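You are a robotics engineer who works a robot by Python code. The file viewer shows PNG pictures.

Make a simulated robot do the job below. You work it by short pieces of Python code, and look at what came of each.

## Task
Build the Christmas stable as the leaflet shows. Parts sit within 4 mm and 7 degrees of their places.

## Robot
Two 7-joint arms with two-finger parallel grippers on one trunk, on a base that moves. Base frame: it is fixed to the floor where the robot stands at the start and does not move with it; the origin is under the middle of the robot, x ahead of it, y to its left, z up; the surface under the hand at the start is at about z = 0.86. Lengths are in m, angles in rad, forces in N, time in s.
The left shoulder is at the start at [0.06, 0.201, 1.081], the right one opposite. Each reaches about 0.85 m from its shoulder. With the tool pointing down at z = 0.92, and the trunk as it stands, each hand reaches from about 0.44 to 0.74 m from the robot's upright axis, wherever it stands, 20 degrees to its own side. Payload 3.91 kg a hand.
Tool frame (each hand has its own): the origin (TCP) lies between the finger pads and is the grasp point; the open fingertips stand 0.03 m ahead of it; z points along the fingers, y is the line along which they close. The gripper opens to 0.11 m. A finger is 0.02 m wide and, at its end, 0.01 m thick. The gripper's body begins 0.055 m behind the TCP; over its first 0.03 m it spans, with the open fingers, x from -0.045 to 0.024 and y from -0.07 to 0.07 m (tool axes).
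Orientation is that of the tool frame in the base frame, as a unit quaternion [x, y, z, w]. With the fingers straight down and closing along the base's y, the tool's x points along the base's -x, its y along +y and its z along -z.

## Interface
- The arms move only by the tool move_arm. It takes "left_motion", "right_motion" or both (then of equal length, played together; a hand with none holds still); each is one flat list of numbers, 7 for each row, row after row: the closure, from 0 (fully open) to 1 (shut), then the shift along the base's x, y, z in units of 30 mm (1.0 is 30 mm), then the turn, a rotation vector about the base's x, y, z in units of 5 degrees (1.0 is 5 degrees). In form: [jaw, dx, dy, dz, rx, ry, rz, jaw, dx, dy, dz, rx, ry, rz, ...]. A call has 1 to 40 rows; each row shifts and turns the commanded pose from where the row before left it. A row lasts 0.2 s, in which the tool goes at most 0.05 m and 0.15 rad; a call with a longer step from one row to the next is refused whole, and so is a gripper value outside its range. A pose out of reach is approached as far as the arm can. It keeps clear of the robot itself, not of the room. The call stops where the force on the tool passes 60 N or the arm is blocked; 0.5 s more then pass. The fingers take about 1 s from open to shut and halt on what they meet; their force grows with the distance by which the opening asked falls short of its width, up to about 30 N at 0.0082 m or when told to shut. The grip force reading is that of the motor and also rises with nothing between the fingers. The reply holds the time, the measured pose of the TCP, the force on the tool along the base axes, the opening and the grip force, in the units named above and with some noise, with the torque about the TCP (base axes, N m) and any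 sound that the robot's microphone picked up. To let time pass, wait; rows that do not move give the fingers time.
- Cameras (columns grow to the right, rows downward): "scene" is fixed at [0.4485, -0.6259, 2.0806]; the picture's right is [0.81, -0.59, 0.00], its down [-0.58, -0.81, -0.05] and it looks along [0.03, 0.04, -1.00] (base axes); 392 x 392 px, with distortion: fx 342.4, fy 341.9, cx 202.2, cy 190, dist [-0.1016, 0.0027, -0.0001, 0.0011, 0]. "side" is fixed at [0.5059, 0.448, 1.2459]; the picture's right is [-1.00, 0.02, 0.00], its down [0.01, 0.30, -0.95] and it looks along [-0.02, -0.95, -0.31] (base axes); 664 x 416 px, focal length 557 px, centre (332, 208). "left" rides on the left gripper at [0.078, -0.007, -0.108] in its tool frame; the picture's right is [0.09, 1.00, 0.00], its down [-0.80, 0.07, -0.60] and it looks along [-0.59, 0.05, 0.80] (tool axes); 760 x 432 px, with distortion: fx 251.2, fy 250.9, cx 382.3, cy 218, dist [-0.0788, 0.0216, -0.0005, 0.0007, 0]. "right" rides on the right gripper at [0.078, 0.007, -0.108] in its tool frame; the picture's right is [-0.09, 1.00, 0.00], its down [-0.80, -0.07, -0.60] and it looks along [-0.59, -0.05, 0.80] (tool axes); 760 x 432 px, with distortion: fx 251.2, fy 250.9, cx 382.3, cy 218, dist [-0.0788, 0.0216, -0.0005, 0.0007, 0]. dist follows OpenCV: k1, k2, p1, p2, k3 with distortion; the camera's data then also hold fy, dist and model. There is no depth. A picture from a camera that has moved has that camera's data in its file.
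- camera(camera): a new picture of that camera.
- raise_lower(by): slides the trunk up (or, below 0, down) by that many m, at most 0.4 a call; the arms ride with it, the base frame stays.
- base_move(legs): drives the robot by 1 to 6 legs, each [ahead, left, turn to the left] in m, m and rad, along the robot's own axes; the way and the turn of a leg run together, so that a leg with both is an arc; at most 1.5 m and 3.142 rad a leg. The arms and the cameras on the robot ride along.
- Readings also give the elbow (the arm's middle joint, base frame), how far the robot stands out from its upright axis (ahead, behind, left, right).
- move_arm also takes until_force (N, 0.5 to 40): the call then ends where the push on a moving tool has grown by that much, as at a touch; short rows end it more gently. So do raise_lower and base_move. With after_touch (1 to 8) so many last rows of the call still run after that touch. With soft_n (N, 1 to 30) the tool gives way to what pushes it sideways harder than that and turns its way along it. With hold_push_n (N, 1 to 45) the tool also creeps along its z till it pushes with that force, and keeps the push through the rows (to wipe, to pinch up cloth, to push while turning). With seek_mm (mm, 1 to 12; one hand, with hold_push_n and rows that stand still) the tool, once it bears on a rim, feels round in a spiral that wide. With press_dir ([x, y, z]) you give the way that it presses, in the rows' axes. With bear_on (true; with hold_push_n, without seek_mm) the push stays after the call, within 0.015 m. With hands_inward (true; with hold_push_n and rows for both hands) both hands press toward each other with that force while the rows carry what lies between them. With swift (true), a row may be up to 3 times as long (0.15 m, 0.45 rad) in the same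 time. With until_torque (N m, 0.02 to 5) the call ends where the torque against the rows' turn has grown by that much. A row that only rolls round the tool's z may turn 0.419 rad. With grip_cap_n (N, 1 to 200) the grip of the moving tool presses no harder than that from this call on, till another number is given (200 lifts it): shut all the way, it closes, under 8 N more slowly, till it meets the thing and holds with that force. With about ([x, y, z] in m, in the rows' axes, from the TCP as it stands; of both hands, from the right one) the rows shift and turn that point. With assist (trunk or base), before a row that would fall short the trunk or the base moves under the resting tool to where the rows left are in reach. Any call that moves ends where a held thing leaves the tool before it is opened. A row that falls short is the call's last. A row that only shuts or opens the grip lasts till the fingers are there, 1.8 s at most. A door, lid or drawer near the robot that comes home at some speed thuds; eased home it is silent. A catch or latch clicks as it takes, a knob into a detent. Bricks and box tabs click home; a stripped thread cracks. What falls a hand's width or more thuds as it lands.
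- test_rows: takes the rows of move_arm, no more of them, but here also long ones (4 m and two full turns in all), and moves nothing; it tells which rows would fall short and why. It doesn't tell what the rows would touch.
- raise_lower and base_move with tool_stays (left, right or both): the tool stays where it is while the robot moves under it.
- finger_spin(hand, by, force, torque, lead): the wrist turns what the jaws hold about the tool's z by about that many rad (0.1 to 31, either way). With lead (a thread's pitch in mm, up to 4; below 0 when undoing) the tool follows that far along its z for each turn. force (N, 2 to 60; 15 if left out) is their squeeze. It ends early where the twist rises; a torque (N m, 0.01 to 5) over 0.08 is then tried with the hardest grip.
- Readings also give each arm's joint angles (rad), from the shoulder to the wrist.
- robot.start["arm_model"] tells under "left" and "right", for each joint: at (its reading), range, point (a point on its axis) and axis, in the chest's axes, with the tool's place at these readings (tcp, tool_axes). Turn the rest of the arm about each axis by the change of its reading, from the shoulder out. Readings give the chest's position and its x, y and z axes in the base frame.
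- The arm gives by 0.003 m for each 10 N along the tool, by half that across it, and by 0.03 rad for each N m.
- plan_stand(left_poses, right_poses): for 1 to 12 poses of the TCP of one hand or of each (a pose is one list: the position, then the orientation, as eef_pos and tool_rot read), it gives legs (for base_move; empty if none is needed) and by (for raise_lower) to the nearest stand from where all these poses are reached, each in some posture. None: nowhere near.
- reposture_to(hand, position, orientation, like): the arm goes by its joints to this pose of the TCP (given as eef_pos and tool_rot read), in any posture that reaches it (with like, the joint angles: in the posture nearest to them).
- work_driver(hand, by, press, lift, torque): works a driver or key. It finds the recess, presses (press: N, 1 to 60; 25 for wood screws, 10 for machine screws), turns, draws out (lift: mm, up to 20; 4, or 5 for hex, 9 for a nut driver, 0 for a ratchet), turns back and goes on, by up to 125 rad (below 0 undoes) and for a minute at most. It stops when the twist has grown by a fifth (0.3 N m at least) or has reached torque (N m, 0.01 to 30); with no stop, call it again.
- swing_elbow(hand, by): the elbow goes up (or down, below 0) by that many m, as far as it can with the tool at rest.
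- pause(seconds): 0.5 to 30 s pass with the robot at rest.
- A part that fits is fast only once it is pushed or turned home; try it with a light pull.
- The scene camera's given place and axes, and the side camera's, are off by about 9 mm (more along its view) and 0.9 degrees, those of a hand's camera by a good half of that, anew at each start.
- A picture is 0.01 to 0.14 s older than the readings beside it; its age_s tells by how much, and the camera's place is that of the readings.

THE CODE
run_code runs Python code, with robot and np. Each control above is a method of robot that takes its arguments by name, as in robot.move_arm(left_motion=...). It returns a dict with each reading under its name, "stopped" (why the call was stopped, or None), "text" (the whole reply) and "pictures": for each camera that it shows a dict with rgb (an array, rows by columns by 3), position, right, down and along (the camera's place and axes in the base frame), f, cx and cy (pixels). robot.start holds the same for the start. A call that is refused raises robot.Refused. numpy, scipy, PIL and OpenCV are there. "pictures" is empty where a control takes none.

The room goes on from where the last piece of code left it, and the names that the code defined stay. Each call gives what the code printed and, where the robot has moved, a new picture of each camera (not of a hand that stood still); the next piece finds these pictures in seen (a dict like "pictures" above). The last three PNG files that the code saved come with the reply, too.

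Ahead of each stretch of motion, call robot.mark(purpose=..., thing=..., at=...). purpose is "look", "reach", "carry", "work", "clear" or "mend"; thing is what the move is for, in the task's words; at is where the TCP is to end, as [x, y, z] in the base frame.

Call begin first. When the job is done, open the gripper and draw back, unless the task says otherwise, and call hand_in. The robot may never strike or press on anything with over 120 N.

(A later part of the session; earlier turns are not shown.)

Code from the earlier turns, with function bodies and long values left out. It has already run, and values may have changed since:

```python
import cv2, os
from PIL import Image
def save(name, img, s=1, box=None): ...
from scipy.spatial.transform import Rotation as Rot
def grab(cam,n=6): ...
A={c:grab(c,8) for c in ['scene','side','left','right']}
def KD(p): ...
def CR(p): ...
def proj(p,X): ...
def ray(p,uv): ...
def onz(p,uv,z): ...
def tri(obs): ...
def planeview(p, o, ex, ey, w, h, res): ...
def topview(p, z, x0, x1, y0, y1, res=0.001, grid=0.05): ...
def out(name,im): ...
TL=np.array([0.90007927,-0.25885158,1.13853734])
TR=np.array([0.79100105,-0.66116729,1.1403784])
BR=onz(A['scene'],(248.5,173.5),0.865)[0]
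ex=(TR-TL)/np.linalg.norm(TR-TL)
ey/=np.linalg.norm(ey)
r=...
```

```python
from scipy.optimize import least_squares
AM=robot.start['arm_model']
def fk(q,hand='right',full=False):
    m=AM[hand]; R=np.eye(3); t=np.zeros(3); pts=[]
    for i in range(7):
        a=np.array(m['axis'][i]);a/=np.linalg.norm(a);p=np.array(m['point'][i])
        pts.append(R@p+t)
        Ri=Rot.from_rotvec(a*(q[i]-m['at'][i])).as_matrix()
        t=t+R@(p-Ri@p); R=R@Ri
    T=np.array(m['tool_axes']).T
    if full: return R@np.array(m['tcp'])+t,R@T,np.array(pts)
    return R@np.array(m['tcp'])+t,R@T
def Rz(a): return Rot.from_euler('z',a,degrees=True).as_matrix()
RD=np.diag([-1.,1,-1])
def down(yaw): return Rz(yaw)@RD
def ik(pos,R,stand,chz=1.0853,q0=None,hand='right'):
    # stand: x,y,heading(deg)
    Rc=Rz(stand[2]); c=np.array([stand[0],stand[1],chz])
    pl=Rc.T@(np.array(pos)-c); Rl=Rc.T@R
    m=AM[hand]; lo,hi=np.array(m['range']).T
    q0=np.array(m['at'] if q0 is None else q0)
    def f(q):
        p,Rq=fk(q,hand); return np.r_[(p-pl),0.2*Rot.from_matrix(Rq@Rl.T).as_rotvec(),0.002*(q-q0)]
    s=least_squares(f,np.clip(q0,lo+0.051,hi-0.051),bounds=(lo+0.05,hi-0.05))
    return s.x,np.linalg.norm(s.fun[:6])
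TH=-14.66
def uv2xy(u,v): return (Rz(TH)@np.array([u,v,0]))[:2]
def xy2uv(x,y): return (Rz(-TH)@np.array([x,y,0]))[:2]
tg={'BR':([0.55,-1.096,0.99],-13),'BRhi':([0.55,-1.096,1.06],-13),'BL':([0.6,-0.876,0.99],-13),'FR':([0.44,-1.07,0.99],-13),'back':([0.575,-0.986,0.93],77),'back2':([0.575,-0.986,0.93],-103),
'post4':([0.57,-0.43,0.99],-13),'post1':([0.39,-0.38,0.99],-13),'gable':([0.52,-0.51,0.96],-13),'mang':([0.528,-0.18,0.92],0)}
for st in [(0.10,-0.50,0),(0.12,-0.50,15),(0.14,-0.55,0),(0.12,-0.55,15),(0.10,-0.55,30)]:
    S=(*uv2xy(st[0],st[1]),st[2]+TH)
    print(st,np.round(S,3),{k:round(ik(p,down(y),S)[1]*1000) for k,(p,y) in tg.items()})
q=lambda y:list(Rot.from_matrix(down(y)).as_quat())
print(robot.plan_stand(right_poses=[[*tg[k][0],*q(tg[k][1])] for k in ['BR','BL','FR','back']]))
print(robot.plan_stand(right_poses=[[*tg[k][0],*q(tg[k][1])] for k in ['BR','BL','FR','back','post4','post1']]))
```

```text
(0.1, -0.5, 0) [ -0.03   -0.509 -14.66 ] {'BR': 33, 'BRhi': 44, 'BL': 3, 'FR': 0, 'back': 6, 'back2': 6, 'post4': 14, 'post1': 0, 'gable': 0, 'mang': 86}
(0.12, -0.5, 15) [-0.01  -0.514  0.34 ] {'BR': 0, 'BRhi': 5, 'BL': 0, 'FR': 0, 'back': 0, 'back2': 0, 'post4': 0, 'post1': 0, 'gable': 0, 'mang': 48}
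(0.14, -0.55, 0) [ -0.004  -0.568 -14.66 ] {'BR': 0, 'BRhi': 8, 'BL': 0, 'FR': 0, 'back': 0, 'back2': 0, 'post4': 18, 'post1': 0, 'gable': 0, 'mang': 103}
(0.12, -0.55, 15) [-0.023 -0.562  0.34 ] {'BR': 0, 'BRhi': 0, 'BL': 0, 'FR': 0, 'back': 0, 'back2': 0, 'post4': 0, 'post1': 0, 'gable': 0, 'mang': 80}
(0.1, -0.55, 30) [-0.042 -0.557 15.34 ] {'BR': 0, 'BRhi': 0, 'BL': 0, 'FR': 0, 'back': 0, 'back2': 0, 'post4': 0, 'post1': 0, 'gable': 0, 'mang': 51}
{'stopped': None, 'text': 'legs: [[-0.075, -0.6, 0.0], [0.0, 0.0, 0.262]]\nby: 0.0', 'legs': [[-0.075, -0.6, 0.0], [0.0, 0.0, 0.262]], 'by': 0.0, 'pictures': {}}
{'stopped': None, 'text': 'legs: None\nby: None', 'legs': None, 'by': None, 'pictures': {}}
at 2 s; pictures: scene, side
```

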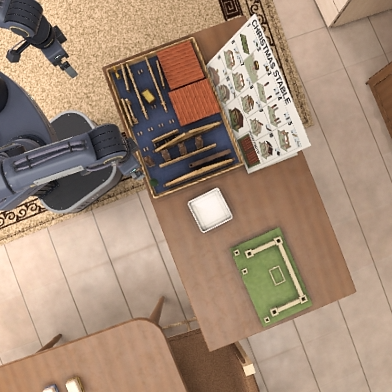

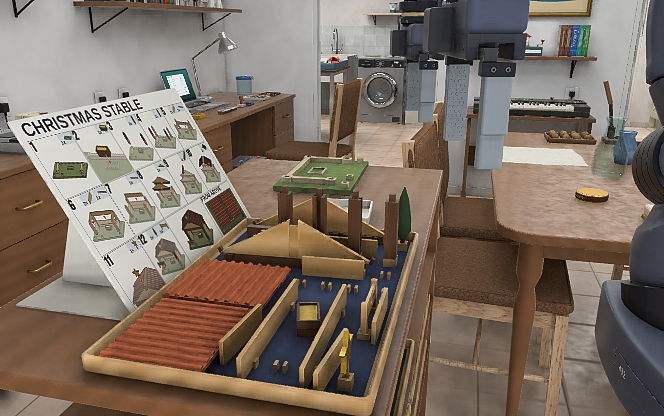

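```python
import pickle
from scipy.spatial.transform import Slerp
ST={'r':r}
JAW={'right':0.0,'left':0.0}
VIEWS=[]
def upd(r):
    if 'right_eef_pos' in r: ST['r']=r
    return r
def pose(h='right'):
    r=ST['r']; return np.array(r[h+'_eef_pos'],float),Rot.from_quat(r[h+'_tool_rot']).as_matrix()
def yawof(R): return np.degrees(np.arctan2(-R[1,0],-R[0,0]))
def jaw_for(w): return float(np.clip(1-w/0.11,0,1))
def plan_path(p0,R0,wps,j0,step=0.04,rstep=0.12,blend=0.03,nrows=None,ease=True):
    # wps: list of (pos,R or None,jaw or None); dense path with rounded corners, then timed
    Ps=[np.array(p0,float)];Rs=[R0];Js=[j0]
    for w in wps:
        Ps.append(np.array(w[0],float)); Rs.append(Rs[-1] if len(w)<2 or w[1] is None else w[1]); Js.append(Js[-1] if len(w)<3 or w[2] is None else w[2])
    n=len(Ps)
    sl=Slerp(np.arange(n),Rot.from_matrix(np.array(Rs)))
    Ps=np.array(Ps)
    t=np.linspace(0,n-1,400*(n-1)+1)
    P=np.stack([np.interp(t,np.arange(n),Ps[:,k]) for k in range(3)],1)
    for i in range(1,n-1):
        la=np.linalg.norm(Ps[i]-Ps[i-1]);lb=np.linalg.norm(Ps[i+1]-Ps[i])
        if la<1e-4 or lb<1e-4 or blend<=0: continue
        d=min(blend,0.45*la,0.45*lb); fa=d/la; fb=d/lb
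        a=Ps[i]+(Ps[i-1]-Ps[i])*fa; b=Ps[i]+(Ps[i+1]-Ps[i])*fb
        m=(t>=i-fa)&(t<=i+fb); s=np.where(t[m]<i,0.5*(t[m]-(i-fa))/fa,0.5+0.5*(t[m]-i)/fb)[:,None]
        P[m]=(1-s)**2*a+2*s*(1-s)*Ps[i]+s*s*b
    Q=sl(t); dr=(Q[1:]*Q[:-1].inv()).magnitude(); dp=np.linalg.norm(np.diff(P,axis=0),axis=1)
    cost=np.r_[0,np.cumsum(np.maximum(np.maximum(dp/step,dr/rstep),1e-9))]
    N=nrows or max(1,int(np.ceil(cost[-1]))+(2 if ease and cost[-1]>1.2 else 0))
    w=np.ones(N)
    if ease and N>=3:
        w[0]=0.4;w[-1]=0.3
        if N>=6: w[1]=0.8;w[-2]=0.65
    s=np.r_[0,np.cumsum(w)]/w.sum()*cost[-1]
    tt=np.clip(np.interp(s,cost,t),0,n-1); tt[-1]=n-1
    PP=np.stack([np.interp(tt,t,P[:,k]) for k in range(3)],1); QQ=sl(tt); JJ=np.interp(tt,np.arange(n),Js)
    rows=np.c_[JJ[1:],np.diff(PP,axis=0)/0.03,np.degrees((QQ[1:]*QQ[:-1].inv()).as_rotvec())/5]
    return rows
def show(r,h='right'):
    p,R=pose(h)
    tilt=np.degrees(Rot.from_matrix(R@down(yawof(R)).T).as_rotvec())
    print(h,'t',r.get('time'),'stop',r['stopped'],'pos',p,'yaw %.2f'%yawof(R),'tilt',np.round(tilt[:2],2),'F',r.get(h+'_mean force',r[h+'_wrist_force']),'T',r[h+'_wrist_torque'],'w',r[h+'_gripper_width'],'g',r[h+'_grip_force'])
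    known=('time','left_','right_','trunk travel','robot x','stands out','chest')
    for l in r['text'].split('\n'):
        if not l.startswith(known): print('   >>',l)
def go(wps,h='right',other=None,test=False,quiet=False,tail=0,**kw):
    pk={k:kw.pop(k) for k in ['step','rstep','blend','nrows','ease'] if k in kw}
    p,R=pose(h); rows=plan_path(p,R,wps,JAW[h],**pk); args={}
    if other is not None:
        o='left' if h=='right' else 'right'; p2,R2=pose(o); rows2=plan_path(p2,R2,other,JAW[o],**pk)
        N=max(len(rows),len(rows2)); pk['nrows']=N
        rows=plan_path(p,R,wps,JAW[h],**pk); rows2=plan_path(p2,R2,other,JAW[o],**pk)
        if tail: rows2=np.r_[rows2,[[rows2[-1,0],0,0,0,0,0,0]]*tail]
        args[o+'_motion']=[float(x) for x in rows2.ravel()]
    if tail: rows=np.r_[rows,[[rows[-1,0],0,0,0,0,0,0]]*tail]
    args[h+'_motion']=[float(x) for x in rows.ravel()]
    if test:
        t=robot.test_rows(**args); print(len(rows),'rows:',t['text']); return t
    r=upd(robot.move_arm(**args,**kw)); JAW[h]=float(rows[-1,0])
    if other is not None: JAW[o]=float(rows2[-1,0])
    if not quiet: show(r,h)
    return r
def snap(tag,h='right',n=3):
    q=grab(h,n); q.pop('all'); p,R=pose(h)
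    q.update(tag=tag,tcp=p,R=R,hand=h,w=ST['r'][h+'_gripper_width'],base=ST['r']['robot x, y, heading'],q=ST['r'][h+'_joint angles'])
    VIEWS.append(q); pickle.dump(q,open('v%03d.pkl'%(len(VIEWS)-1),'wb'))
    print('view',len(VIEWS)-1,tag,'cam in tool',R.T@(q['position']-p))
    return q
snap('start'); snap('startL','left')
wr=[([0.49,-0.33,1.11],down(0),None)]
wl=[([0.30,0.30,1.16],down(30),None)]
go(wr,other=wl,test=True)
robot.mark(purpose='reach',thing='manger',at=[0.528,-0.18,0.915])
r=go(wr,other=wl); show(r,'left')
v=snap('way1')
save('a.png',v['rgb'],2.5,(150,0,680,270))
```

```text
view 0 start cam in tool [ 0.0757  0.0048 -0.1094]
view 1 startL cam in tool [ 0.0762 -0.006  -0.1076]
12 rows: every row is in reach
right t 5.1 stop None pos [ 0.4908 -0.3302  1.1101] yaw -0.11 tilt [0. 0.] F [0.2, -0.6, -0.5] T [0.0, -0.01, -0.03] w 0.1098 g 0.2
   >> left joints allow a turn about the tool's z of: [4.189, -2.443]
   >> right joints allow a turn about the tool's z of: [4.014, -3.142]
left t 5.1 stop None pos [0.301  0.3013 1.159 ] yaw 29.80 tilt [-0.14  0.08] F [0.1, 0.5, -0.2] T [0.02, -0.04, -0.02] w 0.1099 g 0.0
   >> left joints allow a turn about the tool's z of: [4.189, -2.443]
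   >> right joints allow a turn about the tool's z of: [4.014, -3.142]
view 2 way1 cam in tool [ 0.0768  0.0057 -0.1081]
at 5 s; pictures: scene, right, left, side, a.png
```

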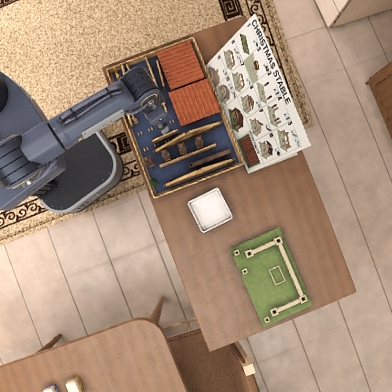

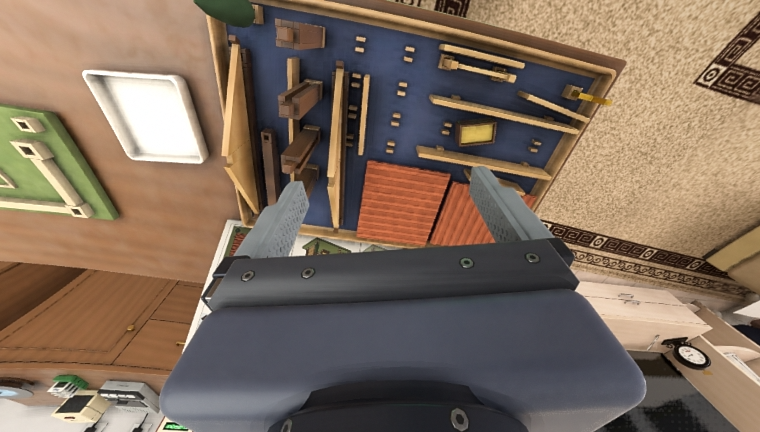

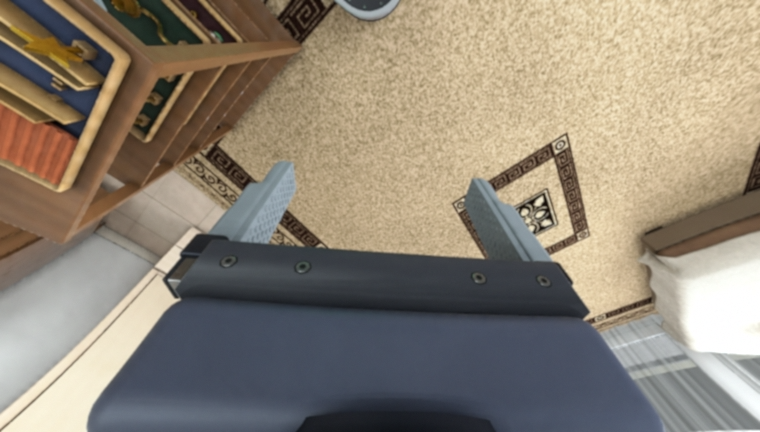

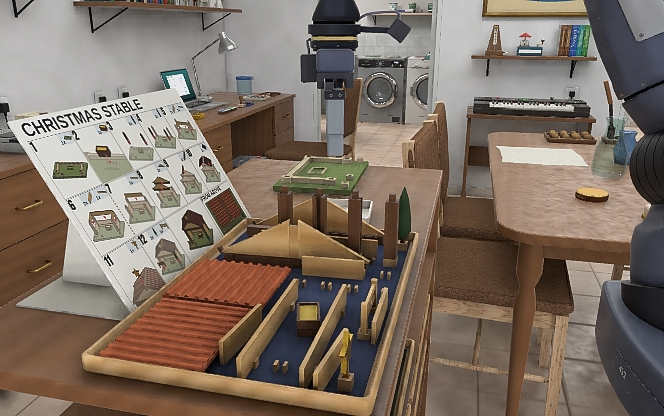

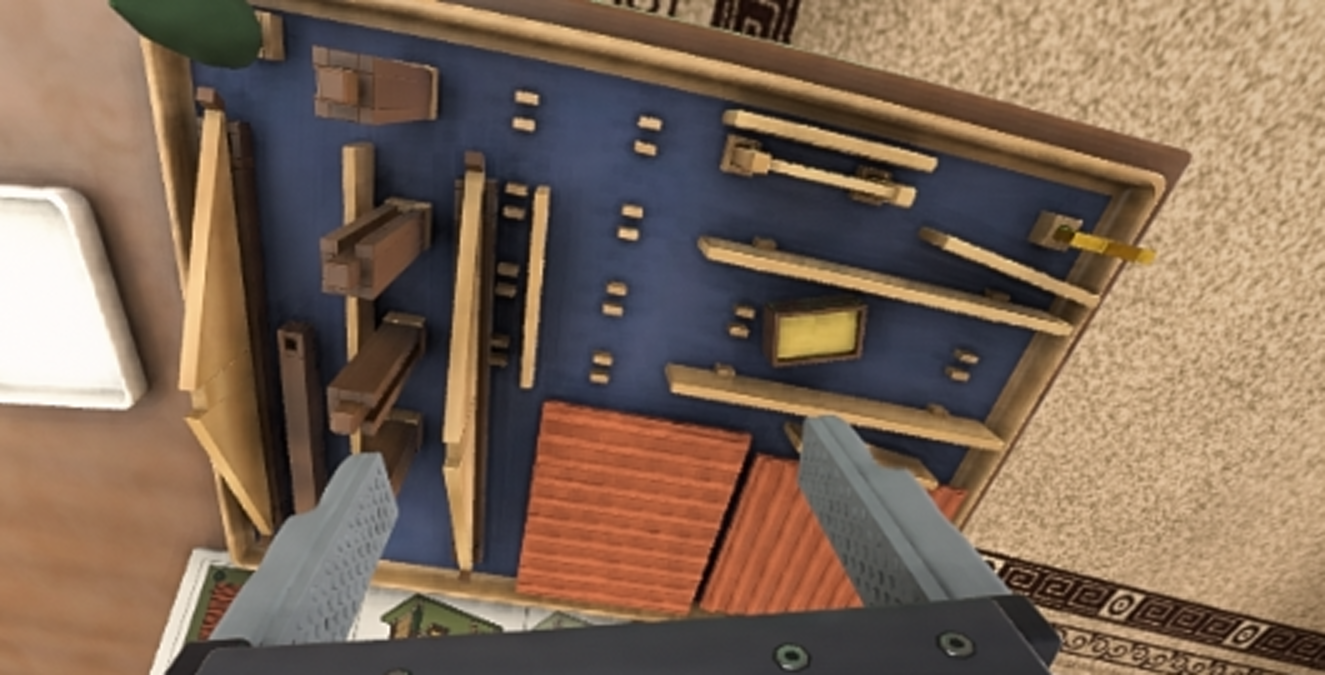

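```python
def unz(pts,s,box): return (np.array(pts,float)+0.5)/s-0.5+np.array(box[:2])
c=unz([(775,313),(866,305),(862,354),(772,366)],2.5,(150,0))
for z in [0.89,0.90]: print(onz(VIEWS[2],c,z))
print(tri([(VIEWS[2],c.mean(0)),(A['side'],unz([(715,514)],3,(70,140))[0])]))
r=go([([0.52,-0.20,1.03],down(2),jaw_for(0.075)),([0.526,-0.185,0.985],down(3),jaw_for(0.068))])
v=snap('above manger')
save('a.png',v['rgb'],2,(0,0,760,300))
```

```text
[[ 0.5146 -0.232   0.89  ]
 [ 0.5139 -0.1848  0.89  ]
 [ 0.5402 -0.1828  0.89  ]
 [ 0.5432 -0.2313  0.89  ]]
[[ 0.5116 -0.2348  0.9   ]
 [ 0.5108 -0.189   0.9   ]
 [ 0.5363 -0.1871  0.9   ]
 [ 0.5393 -0.2342  0.9   ]]
(array([ 0.5241, -0.2091,  0.894 ]), [array([ 0.2, -1.7]), array([-1.5, -0.5])])
right t 7.5 stop None pos [ 0.5259 -0.1828  0.985 ] yaw 3.32 tilt [0.11 0.12] F [0.3, 0.7, -0.2] T [0.03, -0.03, -0.03] w 0.0728 g 0.0
   >> right joints allow a turn about the tool's z of: [3.665, -3.665]
view 3 above manger cam in tool [ 0.0765  0.0054 -0.1102]
at 8 s; pictures: scene, right, side, a.png
```

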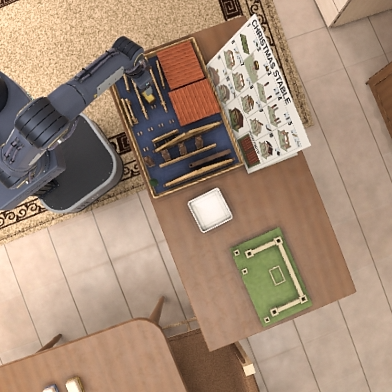

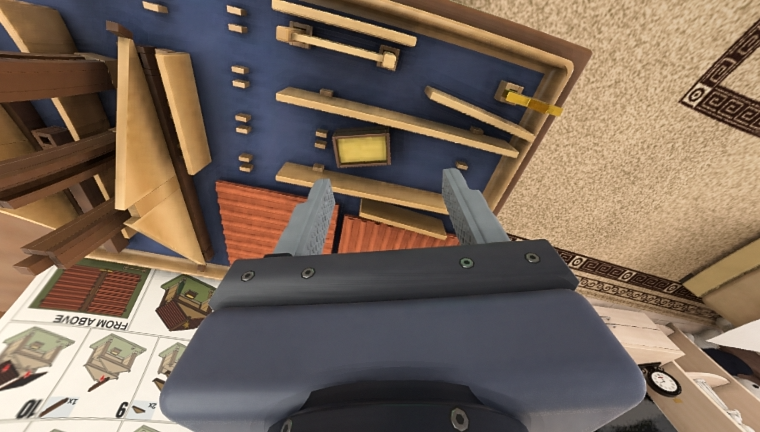

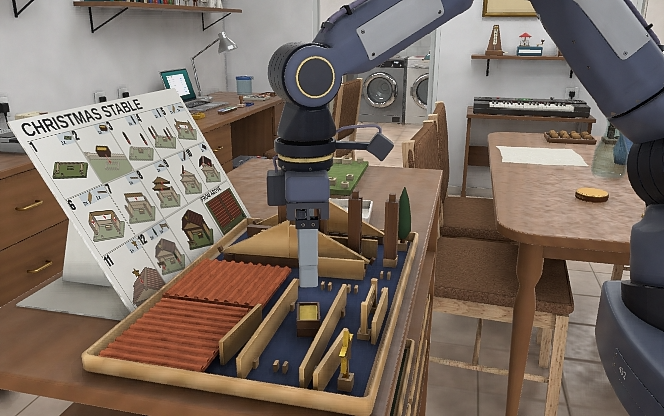

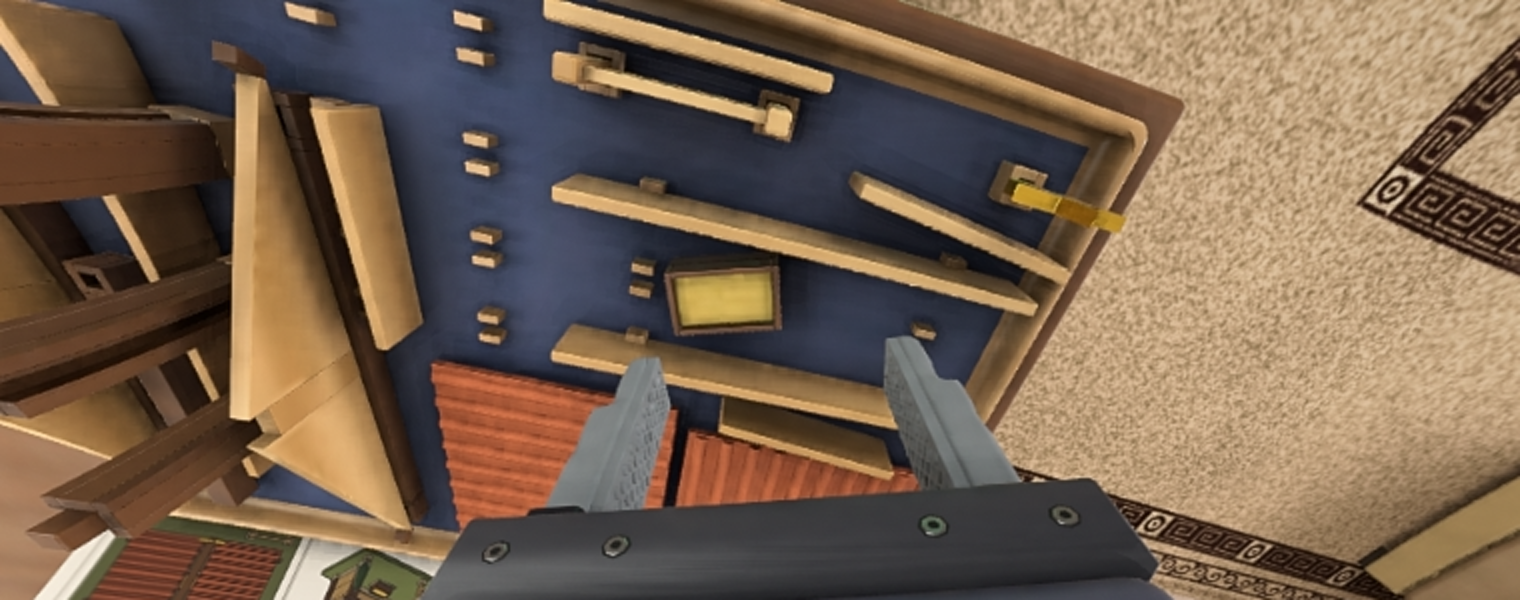

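```python
r=upd(robot.pause(seconds=0.5)); show(r)
v=snap('above manger b')
sift=cv2.SIFT_create(nfeatures=6000,contrastThreshold=0.012)
def gmask(p):
    m=np.full(p['rgb'].shape[:2],255,np.uint8)
    if p.get('hand')=='right':
        cv2.fillPoly(m,[np.array([(150,432),(150,375),(195,290),(210,255),(275,175),(490,160),(575,235),(590,290),(655,370),(655,432)])],0)
    elif p.get('hand')=='left':
        cv2.fillPoly(m,[np.array([(80,432),(85,395),(160,290),(180,235),(270,155),(490,172),(570,255),(600,320),(670,420),(670,432)])],0)
    if 'mask' in p: m&=p['mask']
    return m
def feats(p,z,x0,x1,y0,y1,res):
    im=topview(p,z,x0,x1,y0,y1,res,grid=0)
    pm=dict(p); pm['rgb']=gmask(p); m=cv2.erode((topview(pm,z,x0,x1,y0,y1,res,grid=0)>250).astype(np.uint8),np.ones((9,9),np.uint8))
    k,d=sift.detectAndCompute(cv2.cvtColor(im,cv2.COLOR_RGB2GRAY),m)
    if not k: return np.zeros((0,3)),np.zeros((0,2)),None
    pt=np.array([a.pt for a in k])-0.25
    X=np.c_[x1-pt[:,1]*res,y1-pt[:,0]*res,np.full(len(pt),z)]
    return X,proj(p,X),d
def match(fa,fb,maxd):
    if fa[2] is None or fb[2] is None or len(fb[2])<2: return []
    ms=cv2.BFMatcher().knnMatch(fa[2],fb[2],k=2); o=[]
    for a,b in ms:
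        if a.distance<0.75*b.distance and np.linalg.norm(fa[0][a.queryIdx]-fb[0][a.trainIdx])<maxd: o.append((a.queryIdx,a.trainIdx))
    return o
FE={}
def getf(i):
    if i not in FE:
        FE[i]=[feats(VIEWS[i],0.872,0.15,0.9,-1.25,0.1,0.001),feats(VIEWS[i],0.0,-0.3,1.8,-1.5,1.8,0.004)]
    return FE[i]
def pairs(i,j):
    o=[]
    for k,md in [(0,0.03),(1,0.08)]:
        fa,fb=getf(i)[k],getf(j)[k]
        for a,b in match(fa,fb,md): o.append((*fa[1][a],*fb[1][b],k))
    return np.array(o)
for i,j in [(0,2),(0,4),(2,4)]:
    m=pairs(i,j); print(i,j,len(m),(m[:,4]==0).sum())
    for k in [0,1]:
        mm=m[m[:,4]==k]
        T=[tri([(VIEWS[i],a[:2]),(VIEWS[j],a[2:4])]) for a in mm]
        if T: print('  ',k,'z med',np.median([t[0][2] for t in T]),'res',np.median([np.linalg.norm(t[1][0]) for t in T]))
```

```text
right t 8.0 stop None pos [ 0.5259 -0.1827  0.985 ] yaw 3.32 tilt [0.11 0.23] F [-0.19, 0.25, -0.03] T [-0.04, -0.02, 0.03] w 0.068 g 0.0
view 4 above manger b cam in tool [ 0.0767  0.0054 -0.1101]
0 2 1345 38
   0 z med 0.869068143880573 res 0.5
   1 z med -0.06472430930872673 res 0.3
0 4 1279 15
   0 z med -0.08608687985190559 res 0.4
   1 z med -0.06301077880373829 res nan
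2 4 1622 182
   0 z med -0.005658160157450522 res 0.223606797749979
   1 z med 0.029047400825272487 res nan
at 8 s; pictures: scene, right, side
```

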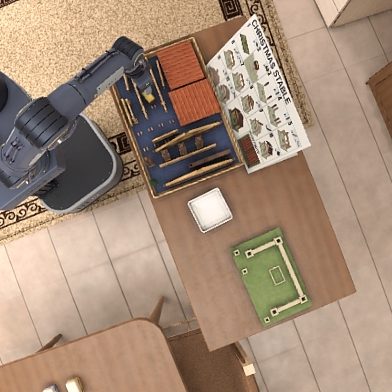

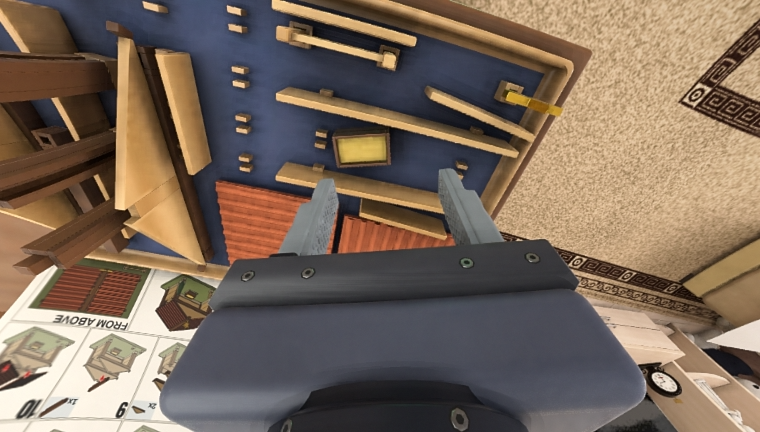

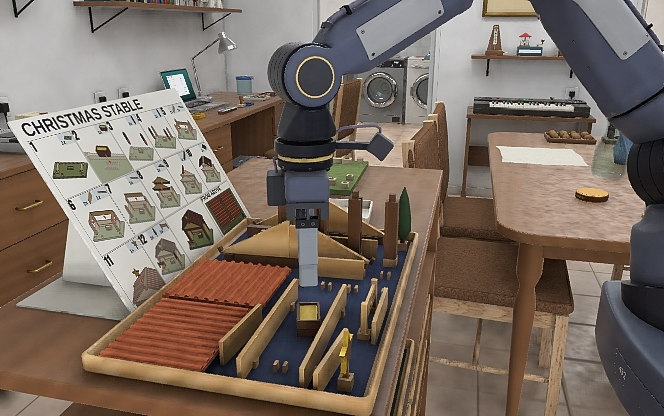

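```python
def withpose(p,pos,Rc):
    q=dict(p); q['position']=np.array(pos); q['right'],q['down'],q['along']=Rc; return q
def adj(p,d):
    return withpose(p,p['position']+d[:3],CR(p)@Rot.from_rotvec(d[3:]).as_matrix().T)
def nrm(p,uv):
    K,D=KD(p); uv=np.asarray(uv,float).reshape(-1,1,2)
    n=cv2.undistortPointsIter(uv,K,D,None,None,(cv2.TERM_CRITERIA_COUNT|cv2.TERM_CRITERIA_EPS,100,1e-10)).reshape(-1,2)
    return np.c_[n,np.ones(len(n))]
def lkpairs(pa,pb,z,box,res=0.001,maxd=0.008,win=15,n=400,q=0.03):
    x0,x1,y0,y1=box; ims=[];ms=[]
    for p in (pa,pb):
        im=cv2.cvtColor(topview(p,z,*box,res,grid=0),cv2.COLOR_RGB2GRAY)
        pm=dict(p); pm['rgb']=gmask(p); m=cv2.erode((topview(pm,z,*box,res,grid=0)>250).astype(np.uint8),np.ones((win,win),np.uint8))
        ims.append(im);ms.append(m)
    m=ms[0]&ms[1]
    if m.sum()<100: return np.zeros((0,4))
    g=[i[m>0].mean() for i in ims]; ims[1]=np.clip(ims[1]*(g[0]/g[1]),0,255).astype(np.uint8)
    pts=cv2.goodFeaturesToTrack(ims[0],n,q,6,mask=m)
    if pts is None: return np.zeros((0,4))
    b,s,e=cv2.calcOpticalFlowPyrLK(ims[0],ims[1],pts,None,winSize=(win,win),maxLevel=1)
    a2,s2,e2=cv2.calcOpticalFlowPyrLK(ims[1],ims[0],b,None,winSize=(win,win),maxLevel=1)
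    o=[]
    for a,bb,aa,s_ in zip(pts[:,0],b[:,0],a2[:,0],s[:,0]&s2[:,0]):
        if not s_ or np.linalg.norm(a-aa)>0.4 or np.linalg.norm(a-bb)*res>maxd: continue
        A_=cv2.getRectSubPix(ims[0],(win,win),tuple(map(float,a))).astype(float).ravel();B_=cv2.getRectSubPix(ims[1],(win,win),tuple(map(float,bb))).astype(float).ravel()
        if np.corrcoef(A_,B_)[0,1]<0.93: continue
        o.append((*proj(pa,[x1-a[1]*res,y1-a[0]*res,z]),*proj(pb,[x1-bb[1]*res,y1-bb[0]*res,z])))
    return np.array(o).reshape(-1,4)
PR={}
for i,j in [(0,2),(0,4),(2,4)]:
    m=pairs(i,j); fl=m[m[:,4]==1][:,:4]; fl=fl[np.isfinite(fl).all(1)]
    near=np.vstack([lkpairs(VIEWS[i],VIEWS[j],z,(0.33,0.75,-1.1,0.0)) for z in (0.865,0.88,0.895)])
    PR[(i,j)]=(fl[::3],near); print(i,j,len(fl),len(near))
def solve_views(PR,ids,base,sp=0.0015,sr=0.004,zf=0.004):
    N={k:[(nrm(VIEWS[k[0]],m[:,:2]),nrm(VIEWS[k[1]],m[:,2:4])) if len(m) else None for m in v] for k,v in PR.items()}
    def poses(x):
        o={}
        for n,i in enumerate(ids):
            pos,Rc=base(i); d=x[6+6*n:12+6*n]
            pos=pos+Rc.T@x[:3]; Rc=Rot.from_rotvec(x[3:6]).as_matrix().T@Rc
            o[i]=(pos+d[:3],Rc@Rot.from_rotvec(d[3:]).as_matrix().T)
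        return o
    def f(x):
        P=poses(x); rs=[]
        for (i,j),(fl,ne) in N.items():
            (ci,Ri),(cj,Rj)=P[i],P[j]
            if fl is not None:
                d=fl[0]@Ri; X=ci+d*((zf-ci[2])/d[:,2])[:,None]; Y=(X-cj)@Rj.T
                e=((Y[:,:2]/Y[:,2:])-fl[1][:,:2]).ravel()*251/0.3; rs.append(e/(1+(e/2)**2)**0.45)
            if ne is not None:
                a=ne[0]@Ri;b=ne[1]@Rj;t=cj-ci
                na=np.cross(t,a);nb=np.cross(t,b); e=(na*b).sum(1)/np.sqrt((((na@Rj.T)[:,:2])**2).sum(1)+(((nb@Ri.T)[:,:2])**2).sum(1))*251/0.25
                rs.append(e/(1+(e/2)**2)**0.45)
        rs.append(x[:3]/0.004);rs.append(x[3:6]/0.008)
        rs.append((x[6:].reshape(-1,6)/np.array([sp]*3+[sr]*3)).ravel())
        return np.concatenate(rs)
    s=least_squares(f,np.zeros(6+6*len(ids)),x_scale=0.001)
    print('cost',s.cost,'median',np.median(np.abs(s.fun)),'mount',s.x[:3]*1000,np.degrees(s.x[3:6]))
    for n,i in enumerate(ids): print(' ',i,np.round(s.x[6+6*n:9+6*n]*1000,2),np.round(np.degrees(s.x[9+6*n:12+6*n]),2))
    return s,poses(s.x)
bcam=lambda i:(VIEWS[i]['position'],CR(VIEWS[i]))
for i in (0,2,4): print(CR(VIEWS[i])@VIEWS[i]['R'])
RCT=CR(VIEWS[0])@VIEWS[0]['R']; PCT=np.array([0.078,0.007,-0.108])
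btcp=lambda i:(VIEWS[i]['tcp']+VIEWS[i]['R']@PCT,RCT@VIEWS[i]['R'].T)
s1,P1=solve_views(PR,[0,2,4],bcam); s2,P2=solve_views(PR,[0,2,4],btcp)
```

```text
0 2 1307 81
0 4 1264 5
2 4 1440 63
[[-0.0853  0.9964 -0.0017]
 [-0.8026 -0.0697 -0.5924]
 [-0.5904 -0.0492  0.8056]]
[[-0.0874  0.9962 -0.0029]
 [-0.8026 -0.0721 -0.5922]
 [-0.5901 -0.0494  0.8058]]
[[-0.0872  0.9962  0.0001]
 [-0.8012 -0.0701 -0.5943]
 [-0.592  -0.0519  0.8043]]
cost 428.62012409681677 median 0.2934458712007563 mount [ 0.1764  0.8593 -1.8949] [0.2211 0.157  0.1116]
  0 [ 1.24  0.97 -0.06] [ 0.09  0.01 -0.08]
  2 [-0.75  0.05  0.69] [-0.03 -0.01  0.04]
  4 [-0.49 -1.02 -0.35] [-0.01  0.05  0.04]
cost 429.3159115050076 median 0.29357919258394466 mount [ 0.2138  1.3565 -2.6317] [0.1854 0.0659 0.2239]
  0 [1.76 0.62 0.19] [ 0.1   0.05 -0.01]
  2 [-1.23  0.41 -0.36] [ 0.05  0.03 -0.02]
  4 [-0.53 -1.03  0.58] [-0.1  -0.04 -0.01]
at 8 s; pictures: none, as the robot has not moved
```

```python
RCT=Rot.from_matrix([CR(VIEWS[i])@VIEWS[i]['R'] for i in (0,2,3,4)]).mean().as_matrix()
def toolcam(p,pct=None,rct=None): return withpose(p,PCT if pct is None else pct,RCT if rct is None else rct)
class Z:
    def __init__(s,p,box,sc,gain=1.0,gamma=1.0):
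        s.p=p;s.box=box;s.sc=sc;x0,y0,x1,y1=box
        im=cv2.resize(np.ascontiguousarray(p['rgb'][y0:y1,x0:x1]),None,fx=sc,fy=sc,interpolation=cv2.INTER_CUBIC)
        s.im=np.ascontiguousarray(np.clip(255*(im/255.*gain)**gamma,0,255).astype(np.uint8))
    def px(s,uv): return (np.asarray(uv,float)-s.box[:2]+0.5)*s.sc-0.5
    def pt(s,X,c=(255,0,0),cam=None):
        for u in s.px(proj(cam or s.p,np.reshape(X,(-1,3)))):
            if np.isfinite(u).all(): cv2.circle(s.im,(int(u[0]*16),int(u[1]*16)),2*16,c,-1,cv2.LINE_AA,4)
        return s
    def line(s,Xs,c=(255,0,0),closed=False,cam=None):
        Xs=np.array(Xs,float)
        if closed: Xs=np.r_[Xs,Xs[:1]]
        for a,b in zip(Xs[:-1],Xs[1:]):
            u=s.px(proj(cam or s.p,np.linspace(a,b,12))); u=u[np.isfinite(u).all(1)]; u=u[(np.abs(u)<1e4).all(1)]
            if len(u)>1: cv2.polylines(s.im,[(u*16).astype(np.int32)],False,c,1,cv2.LINE_AA,4)
        return s
    def ticks(s,st=10):
        x0,y0,x1,y1=s.box
        for x in range(int(np.ceil(x0/st))*st,x1,st):
            u=int(s.px([x,0])[0]); cv2.line(s.im,(u,0),(u,8),(255,255,0),1); cv2.putText(s.im,str(x),(u-12,20),0,0.38,(255,255,0),1)
        for y in range(int(np.ceil(y0/st))*st,y1,st):
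            u=int(s.px([0,y])[1]); cv2.line(s.im,(0,u),(8,u),(255,255,0),1); cv2.putText(s.im,str(y),(10,u+4),0,0.38,(255,255,0),1)
        return s
    def save(s,n): out(n,s.im); return s
    def un(s,pts): return unz(pts,s.sc,s.box)
def drawfingers(z,w,cam):
    for sg in (-1,1):
        z.line([[0.01,sg*w/2,-0.05],[0.01,sg*w/2,0.03],[-0.01,sg*w/2,0.03],[-0.01,sg*w/2,-0.05]],(255,0,0),cam=cam)
        z.line([[0.01,sg*w/2,0.03],[0.01,sg*(w/2+0.01),0.03],[0.01,sg*(w/2+0.01),0.0]],(255,0,0),cam=cam)
    return z
drawfingers(Z(VIEWS[4],(270,155,520,265),6),0.068,toolcam(VIEWS[4])).save('a.png')
drawfingers(Z(VIEWS[2],(225,155,560,265),4.5),0.1098,toolcam(VIEWS[2])).save('b.png')
Z(VIEWS[4],(300,110,420,185),10).save('c.png')
```

```text
at 8 s; pictures: a.png, b.png, c.png
```

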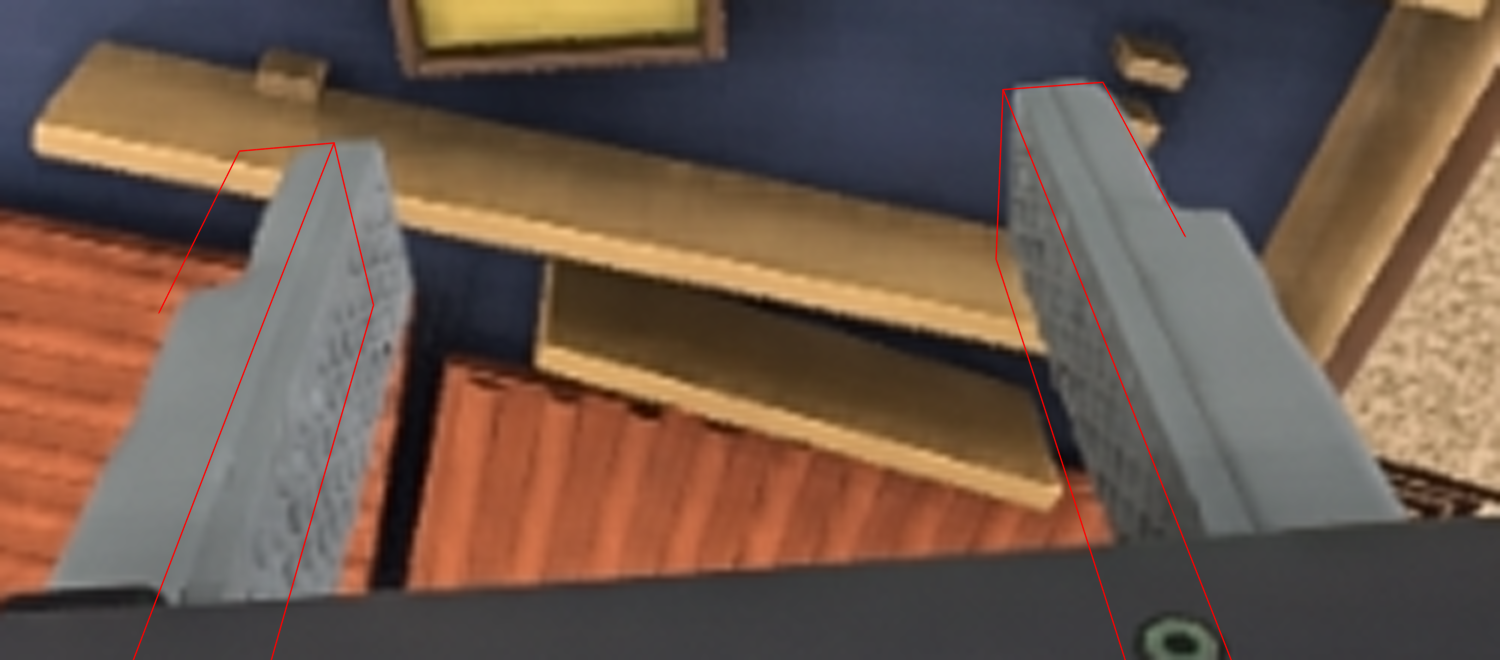

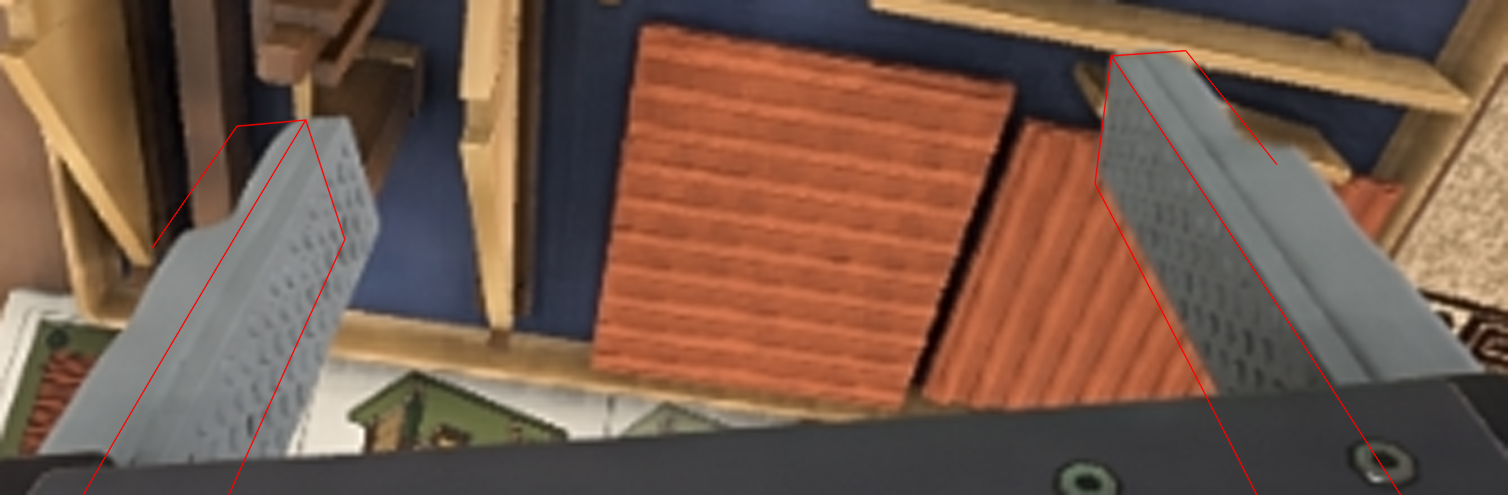

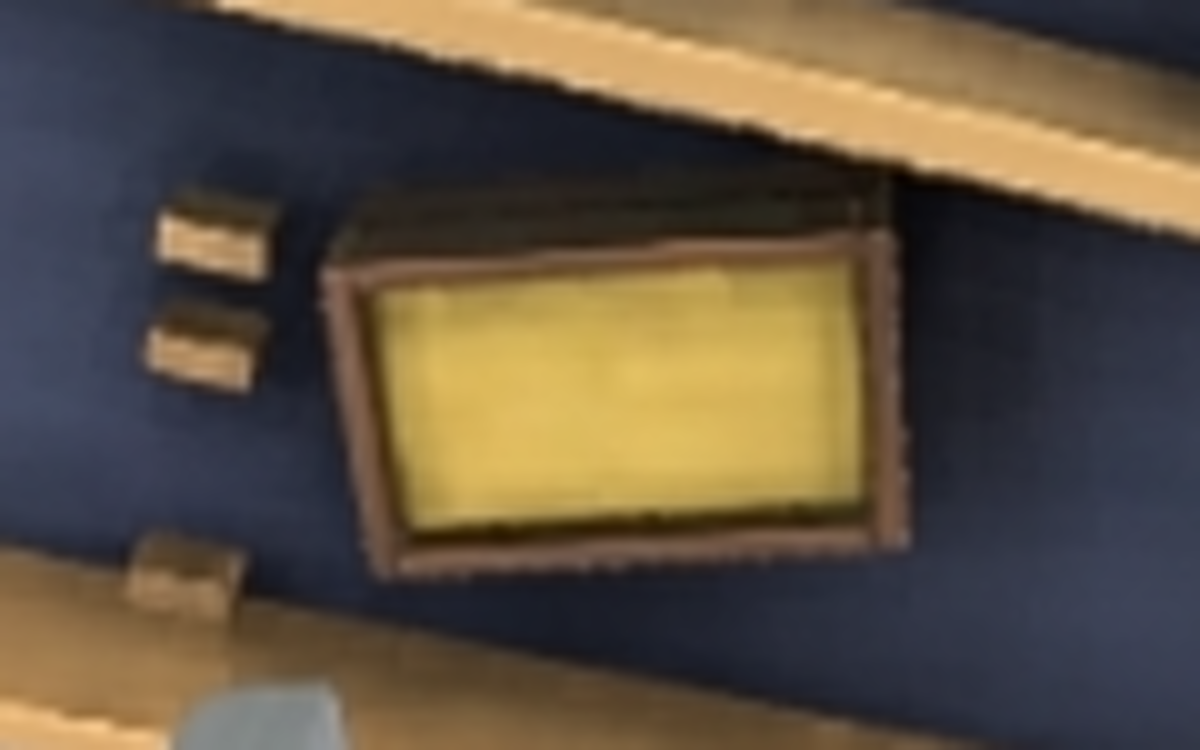

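```python
FO=[]
for w,sc,box,pts in [(0.068,6,(270,155),[(380,141),(412,290),(1012,88),(1010,235)]),(0.1098,4.5,(225,155),[(346,118),(379,222),(1113,57),(1100,180)])]:
    u=unz(pts,sc,box)
    for (sx,sy),uu in zip([(1,-1),(-1,-1),(1,1),(-1,1)],u): FO.append((sx,sy,w,uu))
def mountof(x): return PCT0+RCT0.T@x[:3], Rot.from_rotvec(x[3:6]).as_matrix().T@RCT0
PCT0=np.array([0.078,0.007,-0.108]); RCT0=RCT.copy()
def fres(x,e):
    c=toolcam(VIEWS[4],*mountof(x))
    return np.concatenate([(proj(c,[sx*(0.01+e[1]),sy*(w/2+e[0]),0.03])-uu)/0.5 for sx,sy,w,uu in FO])
s=least_squares(lambda x:np.r_[fres(x,x[6:]),x[:3]/0.005,(x[3:6]-np.radians([0.2,0.1,0.15]))/0.005,x[6:]/0.001],np.zeros(8),x_scale=0.001)
print(s.x[:3]*1000,np.degrees(s.x[3:6]),s.x[6:]*1000,np.round(s.fun[:16]*0.5,1))
PCT,RCT=mountof(s.x); print(PCT)
def cal(v):
    # camera pose from mean of the two reported poses and the calibrated mount
    if v.get('hand')!='right': return v
    Rt=Rot.from_matrix([v['R'],CR(v).T@RCT0]).mean().as_matrix()
    pt=0.5*(v['tcp']+v['position']-Rt@PCT0)
    q=withpose(v,pt+Rt@PCT,RCT@Rt.T); q['tcp']=pt;q['R']=Rt; return q
c4=unz([(322,265),(895,228),(910,548),(374,582)],10,(300,110))
c2=unz([(775,313),(866,305),(862,354),(772,366)],2.5,(150,0))
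print(tri([(cal(VIEWS[4]),c4.mean(0)),(cal(VIEWS[2]),c2.mean(0))]))
for z in (0.89,0.895,0.90):
    X=onz(cal(VIEWS[4]),c4,z); print(z,X.mean(0),np.linalg.norm(X[1]-X[0]),np.linalg.norm(X[2]-X[1]),np.degrees(np.arctan2(-(X[1]+X[2]-X[0]-X[3])[0],(X[1]+X[2]-X[0]-X[3])[1])))
out('a.png',np.hstack([topview(cal(VIEWS[i]),0.88,0.40,0.66,-0.36,-0.04,0.0005,0.02) for i in (2,4)]))
```

```text
[-2.9786  2.2711 -6.2041] [ 0.1866 -0.0248 -0.0656] [-0.3636 -0.6355] [ 0.  -0.2  0.1 -0.5  0.5  0.4 -0.3  1.4 -0.1 -0.2 -0.1  0.8  0.1 -0.  -0.3 -1.6]
[ 0.0801  0.0042 -0.1143]
(array([ 0.5297, -0.2047,  0.8797]), [array([-0. , -0.3]), array([0. , 0.2])])
0.89 [ 0.5266 -0.2039  0.89  ] 0.04846988057804456 0.028961363294439095 1.9400745792185412
0.895 [ 0.5248 -0.2034  0.895 ] 0.047319509777156994 0.028274002271665974 1.9400745792185075
0.9 [ 0.5229 -0.2029  0.9   ] 0.046169138976269404 0.027586641248892634 1.9400745792184035
at 8 s; pictures: a.png
```

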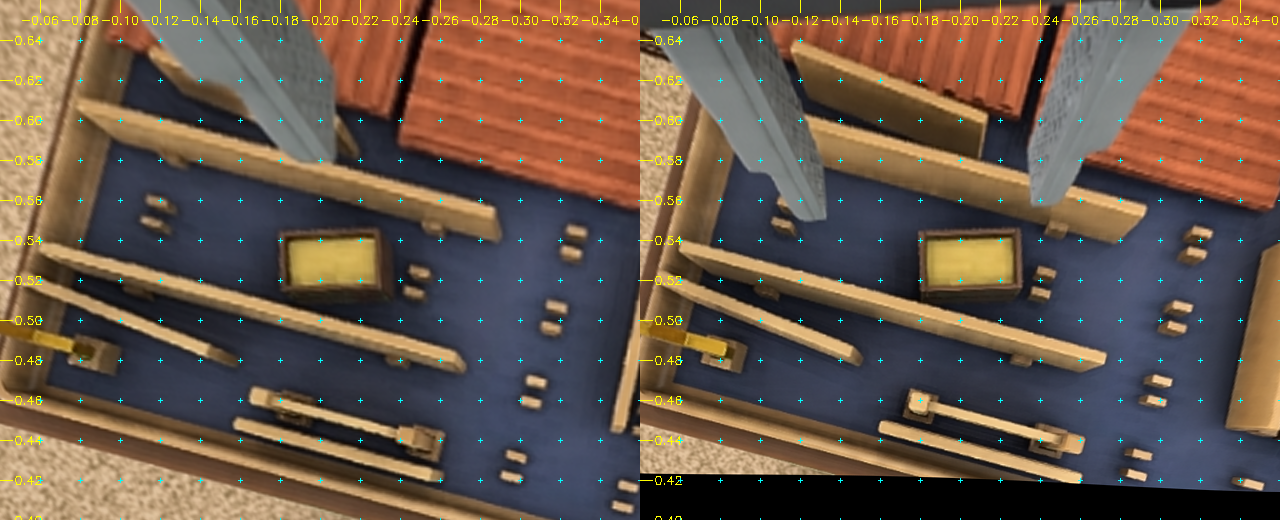

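```python
bcal=lambda i:(cal(VIEWS[i])['position'],CR(cal(VIEWS[i])))
s1,P1=solve_views(PR,[0,2,4],bcal,sp=0.001,sr=0.002)
V={i:withpose(VIEWS[i],*P1[i]) for i in P1}
for k in [(0,2),(2,4)]:
    T=[tri([(V[k[0]],a[:2]),(V[k[1]],a[2:4])]) for a in PR[k][1]]
    X=np.array([t[0] for t in T if np.linalg.norm(t[1][0])<0.5]); X=X[np.argsort(X[:,2])]
    print(k); print(np.round(X[::2],4).tolist())
print(tri([(V[4],c4.mean(0)),(V[2],c2.mean(0))]))
Z(A['side'],(230,260,400,410),8).save('a.png')
```

```text
cost 429.0307160598098 median 0.2931432971911153 mount [ 0.1243  0.934  -1.9666] [0.0652 0.1592 0.2627]
  0 [0.97 0.37 0.29] [ 0.08  0.01 -0.04]
  2 [-0.79  0.07  0.22] [-0.   -0.    0.01]
  4 [-0.17 -0.44 -0.38] [-0.06 -0.01  0.02]
(0, 2)
[[0.4171, -0.5966, 0.8637], [0.4024, -0.3541, 0.8711], [0.4143, -0.3562, 0.8716], [0.4062, -0.3464, 0.872], [0.4195, -0.2962, 0.872], [0.5517, -0.1106, 0.8721], [0.4181, -0.3495, 0.8724], [0.4331, -0.2916, 0.8731], [0.4222, -0.2887, 0.8732], [0.5449, -0.9516, 0.8761], [0.5104, -0.7255, 0.8777], [0.5111, -0.7172, 0.8782], [0.4084, -0.7094, 0.8784], [0.4013, -0.7055, 0.8787], [0.4619, -0.8234, 0.8844], [0.4499, -0.8314, 0.8845], [0.4509, -0.826, 0.8845], [0.4556, -0.8325, 0.8847], [0.4913, -0.855, 0.8858], [0.4769, -0.8434, 0.8858], [0.477, -0.8434, 0.886], [0.4892, -0.8632, 0.8861], [0.5815, -0.8712, 0.8863], [0.4938, -0.8705, 0.8863], [0.5818, -0.8714, 0.8864], [0.4976, -0.8488, 0.8865], [0.5965, -0.8881, 0.8865], [0.4993, -0.8652, 0.8867], [0.606, -0.8736, 0.8869], [0.5886, -0.8752, 0.8869], [0.6056, -0.8741, 0.8869], [0.5959, -0.8958, 0.8869], [0.5761, -0.8853, 0.887], [0.6018, -0.8682, 0.8872], [0.5799, -0.8919, 0.8873], [0.4808, -0.8595, 0.8874], [0.601, -0.8939, 0.8876], [0.4598, -0.1777, 0.911]]
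(2, 4)
[[0.4357, -0.2113, 0.8628], [0.4708, -0.0456, 0.8637], [0.5262, -0.2492, 0.8702], [0.5367, -0.3279, 0.8711], [0.4723, -0.3017, 0.8712], [0.433, -0.2916, 0.8713], [0.4974, -0.3168, 0.8714], [0.4994, -0.3098, 0.8715], [0.4219, -0.2886, 0.8715], [0.5385, -0.3199, 0.8717], [0.5285, -0.2416, 0.872], [0.4614, -0.0319, 0.8757], [0.559, -0.3591, 0.8762], [0.461, -0.0335, 0.877], [0.4676, -0.0364, 0.8775], [0.5385, -0.2239, 0.8815], [0.5389, -0.2243, 0.8816], [0.5218, -0.0578, 0.8822], [0.5161, -0.185, 0.8836], [0.5361, -0.1843, 0.8843], [0.4494, -0.08, 0.8908], [0.4488, -0.0812, 0.8922], [0.5392, -0.3694, 0.8924], [0.4446, -0.1612, 0.8938], [0.4478, -0.189, 0.9064], [0.4583, -0.183, 0.9086], [0.4543, -0.1764, 0.9092]]
(array([ 0.5276, -0.2039,  0.8853]), [array([-0. , -0.2]), array([0. , 0.1])])
at 8 s; pictures: a.png
```

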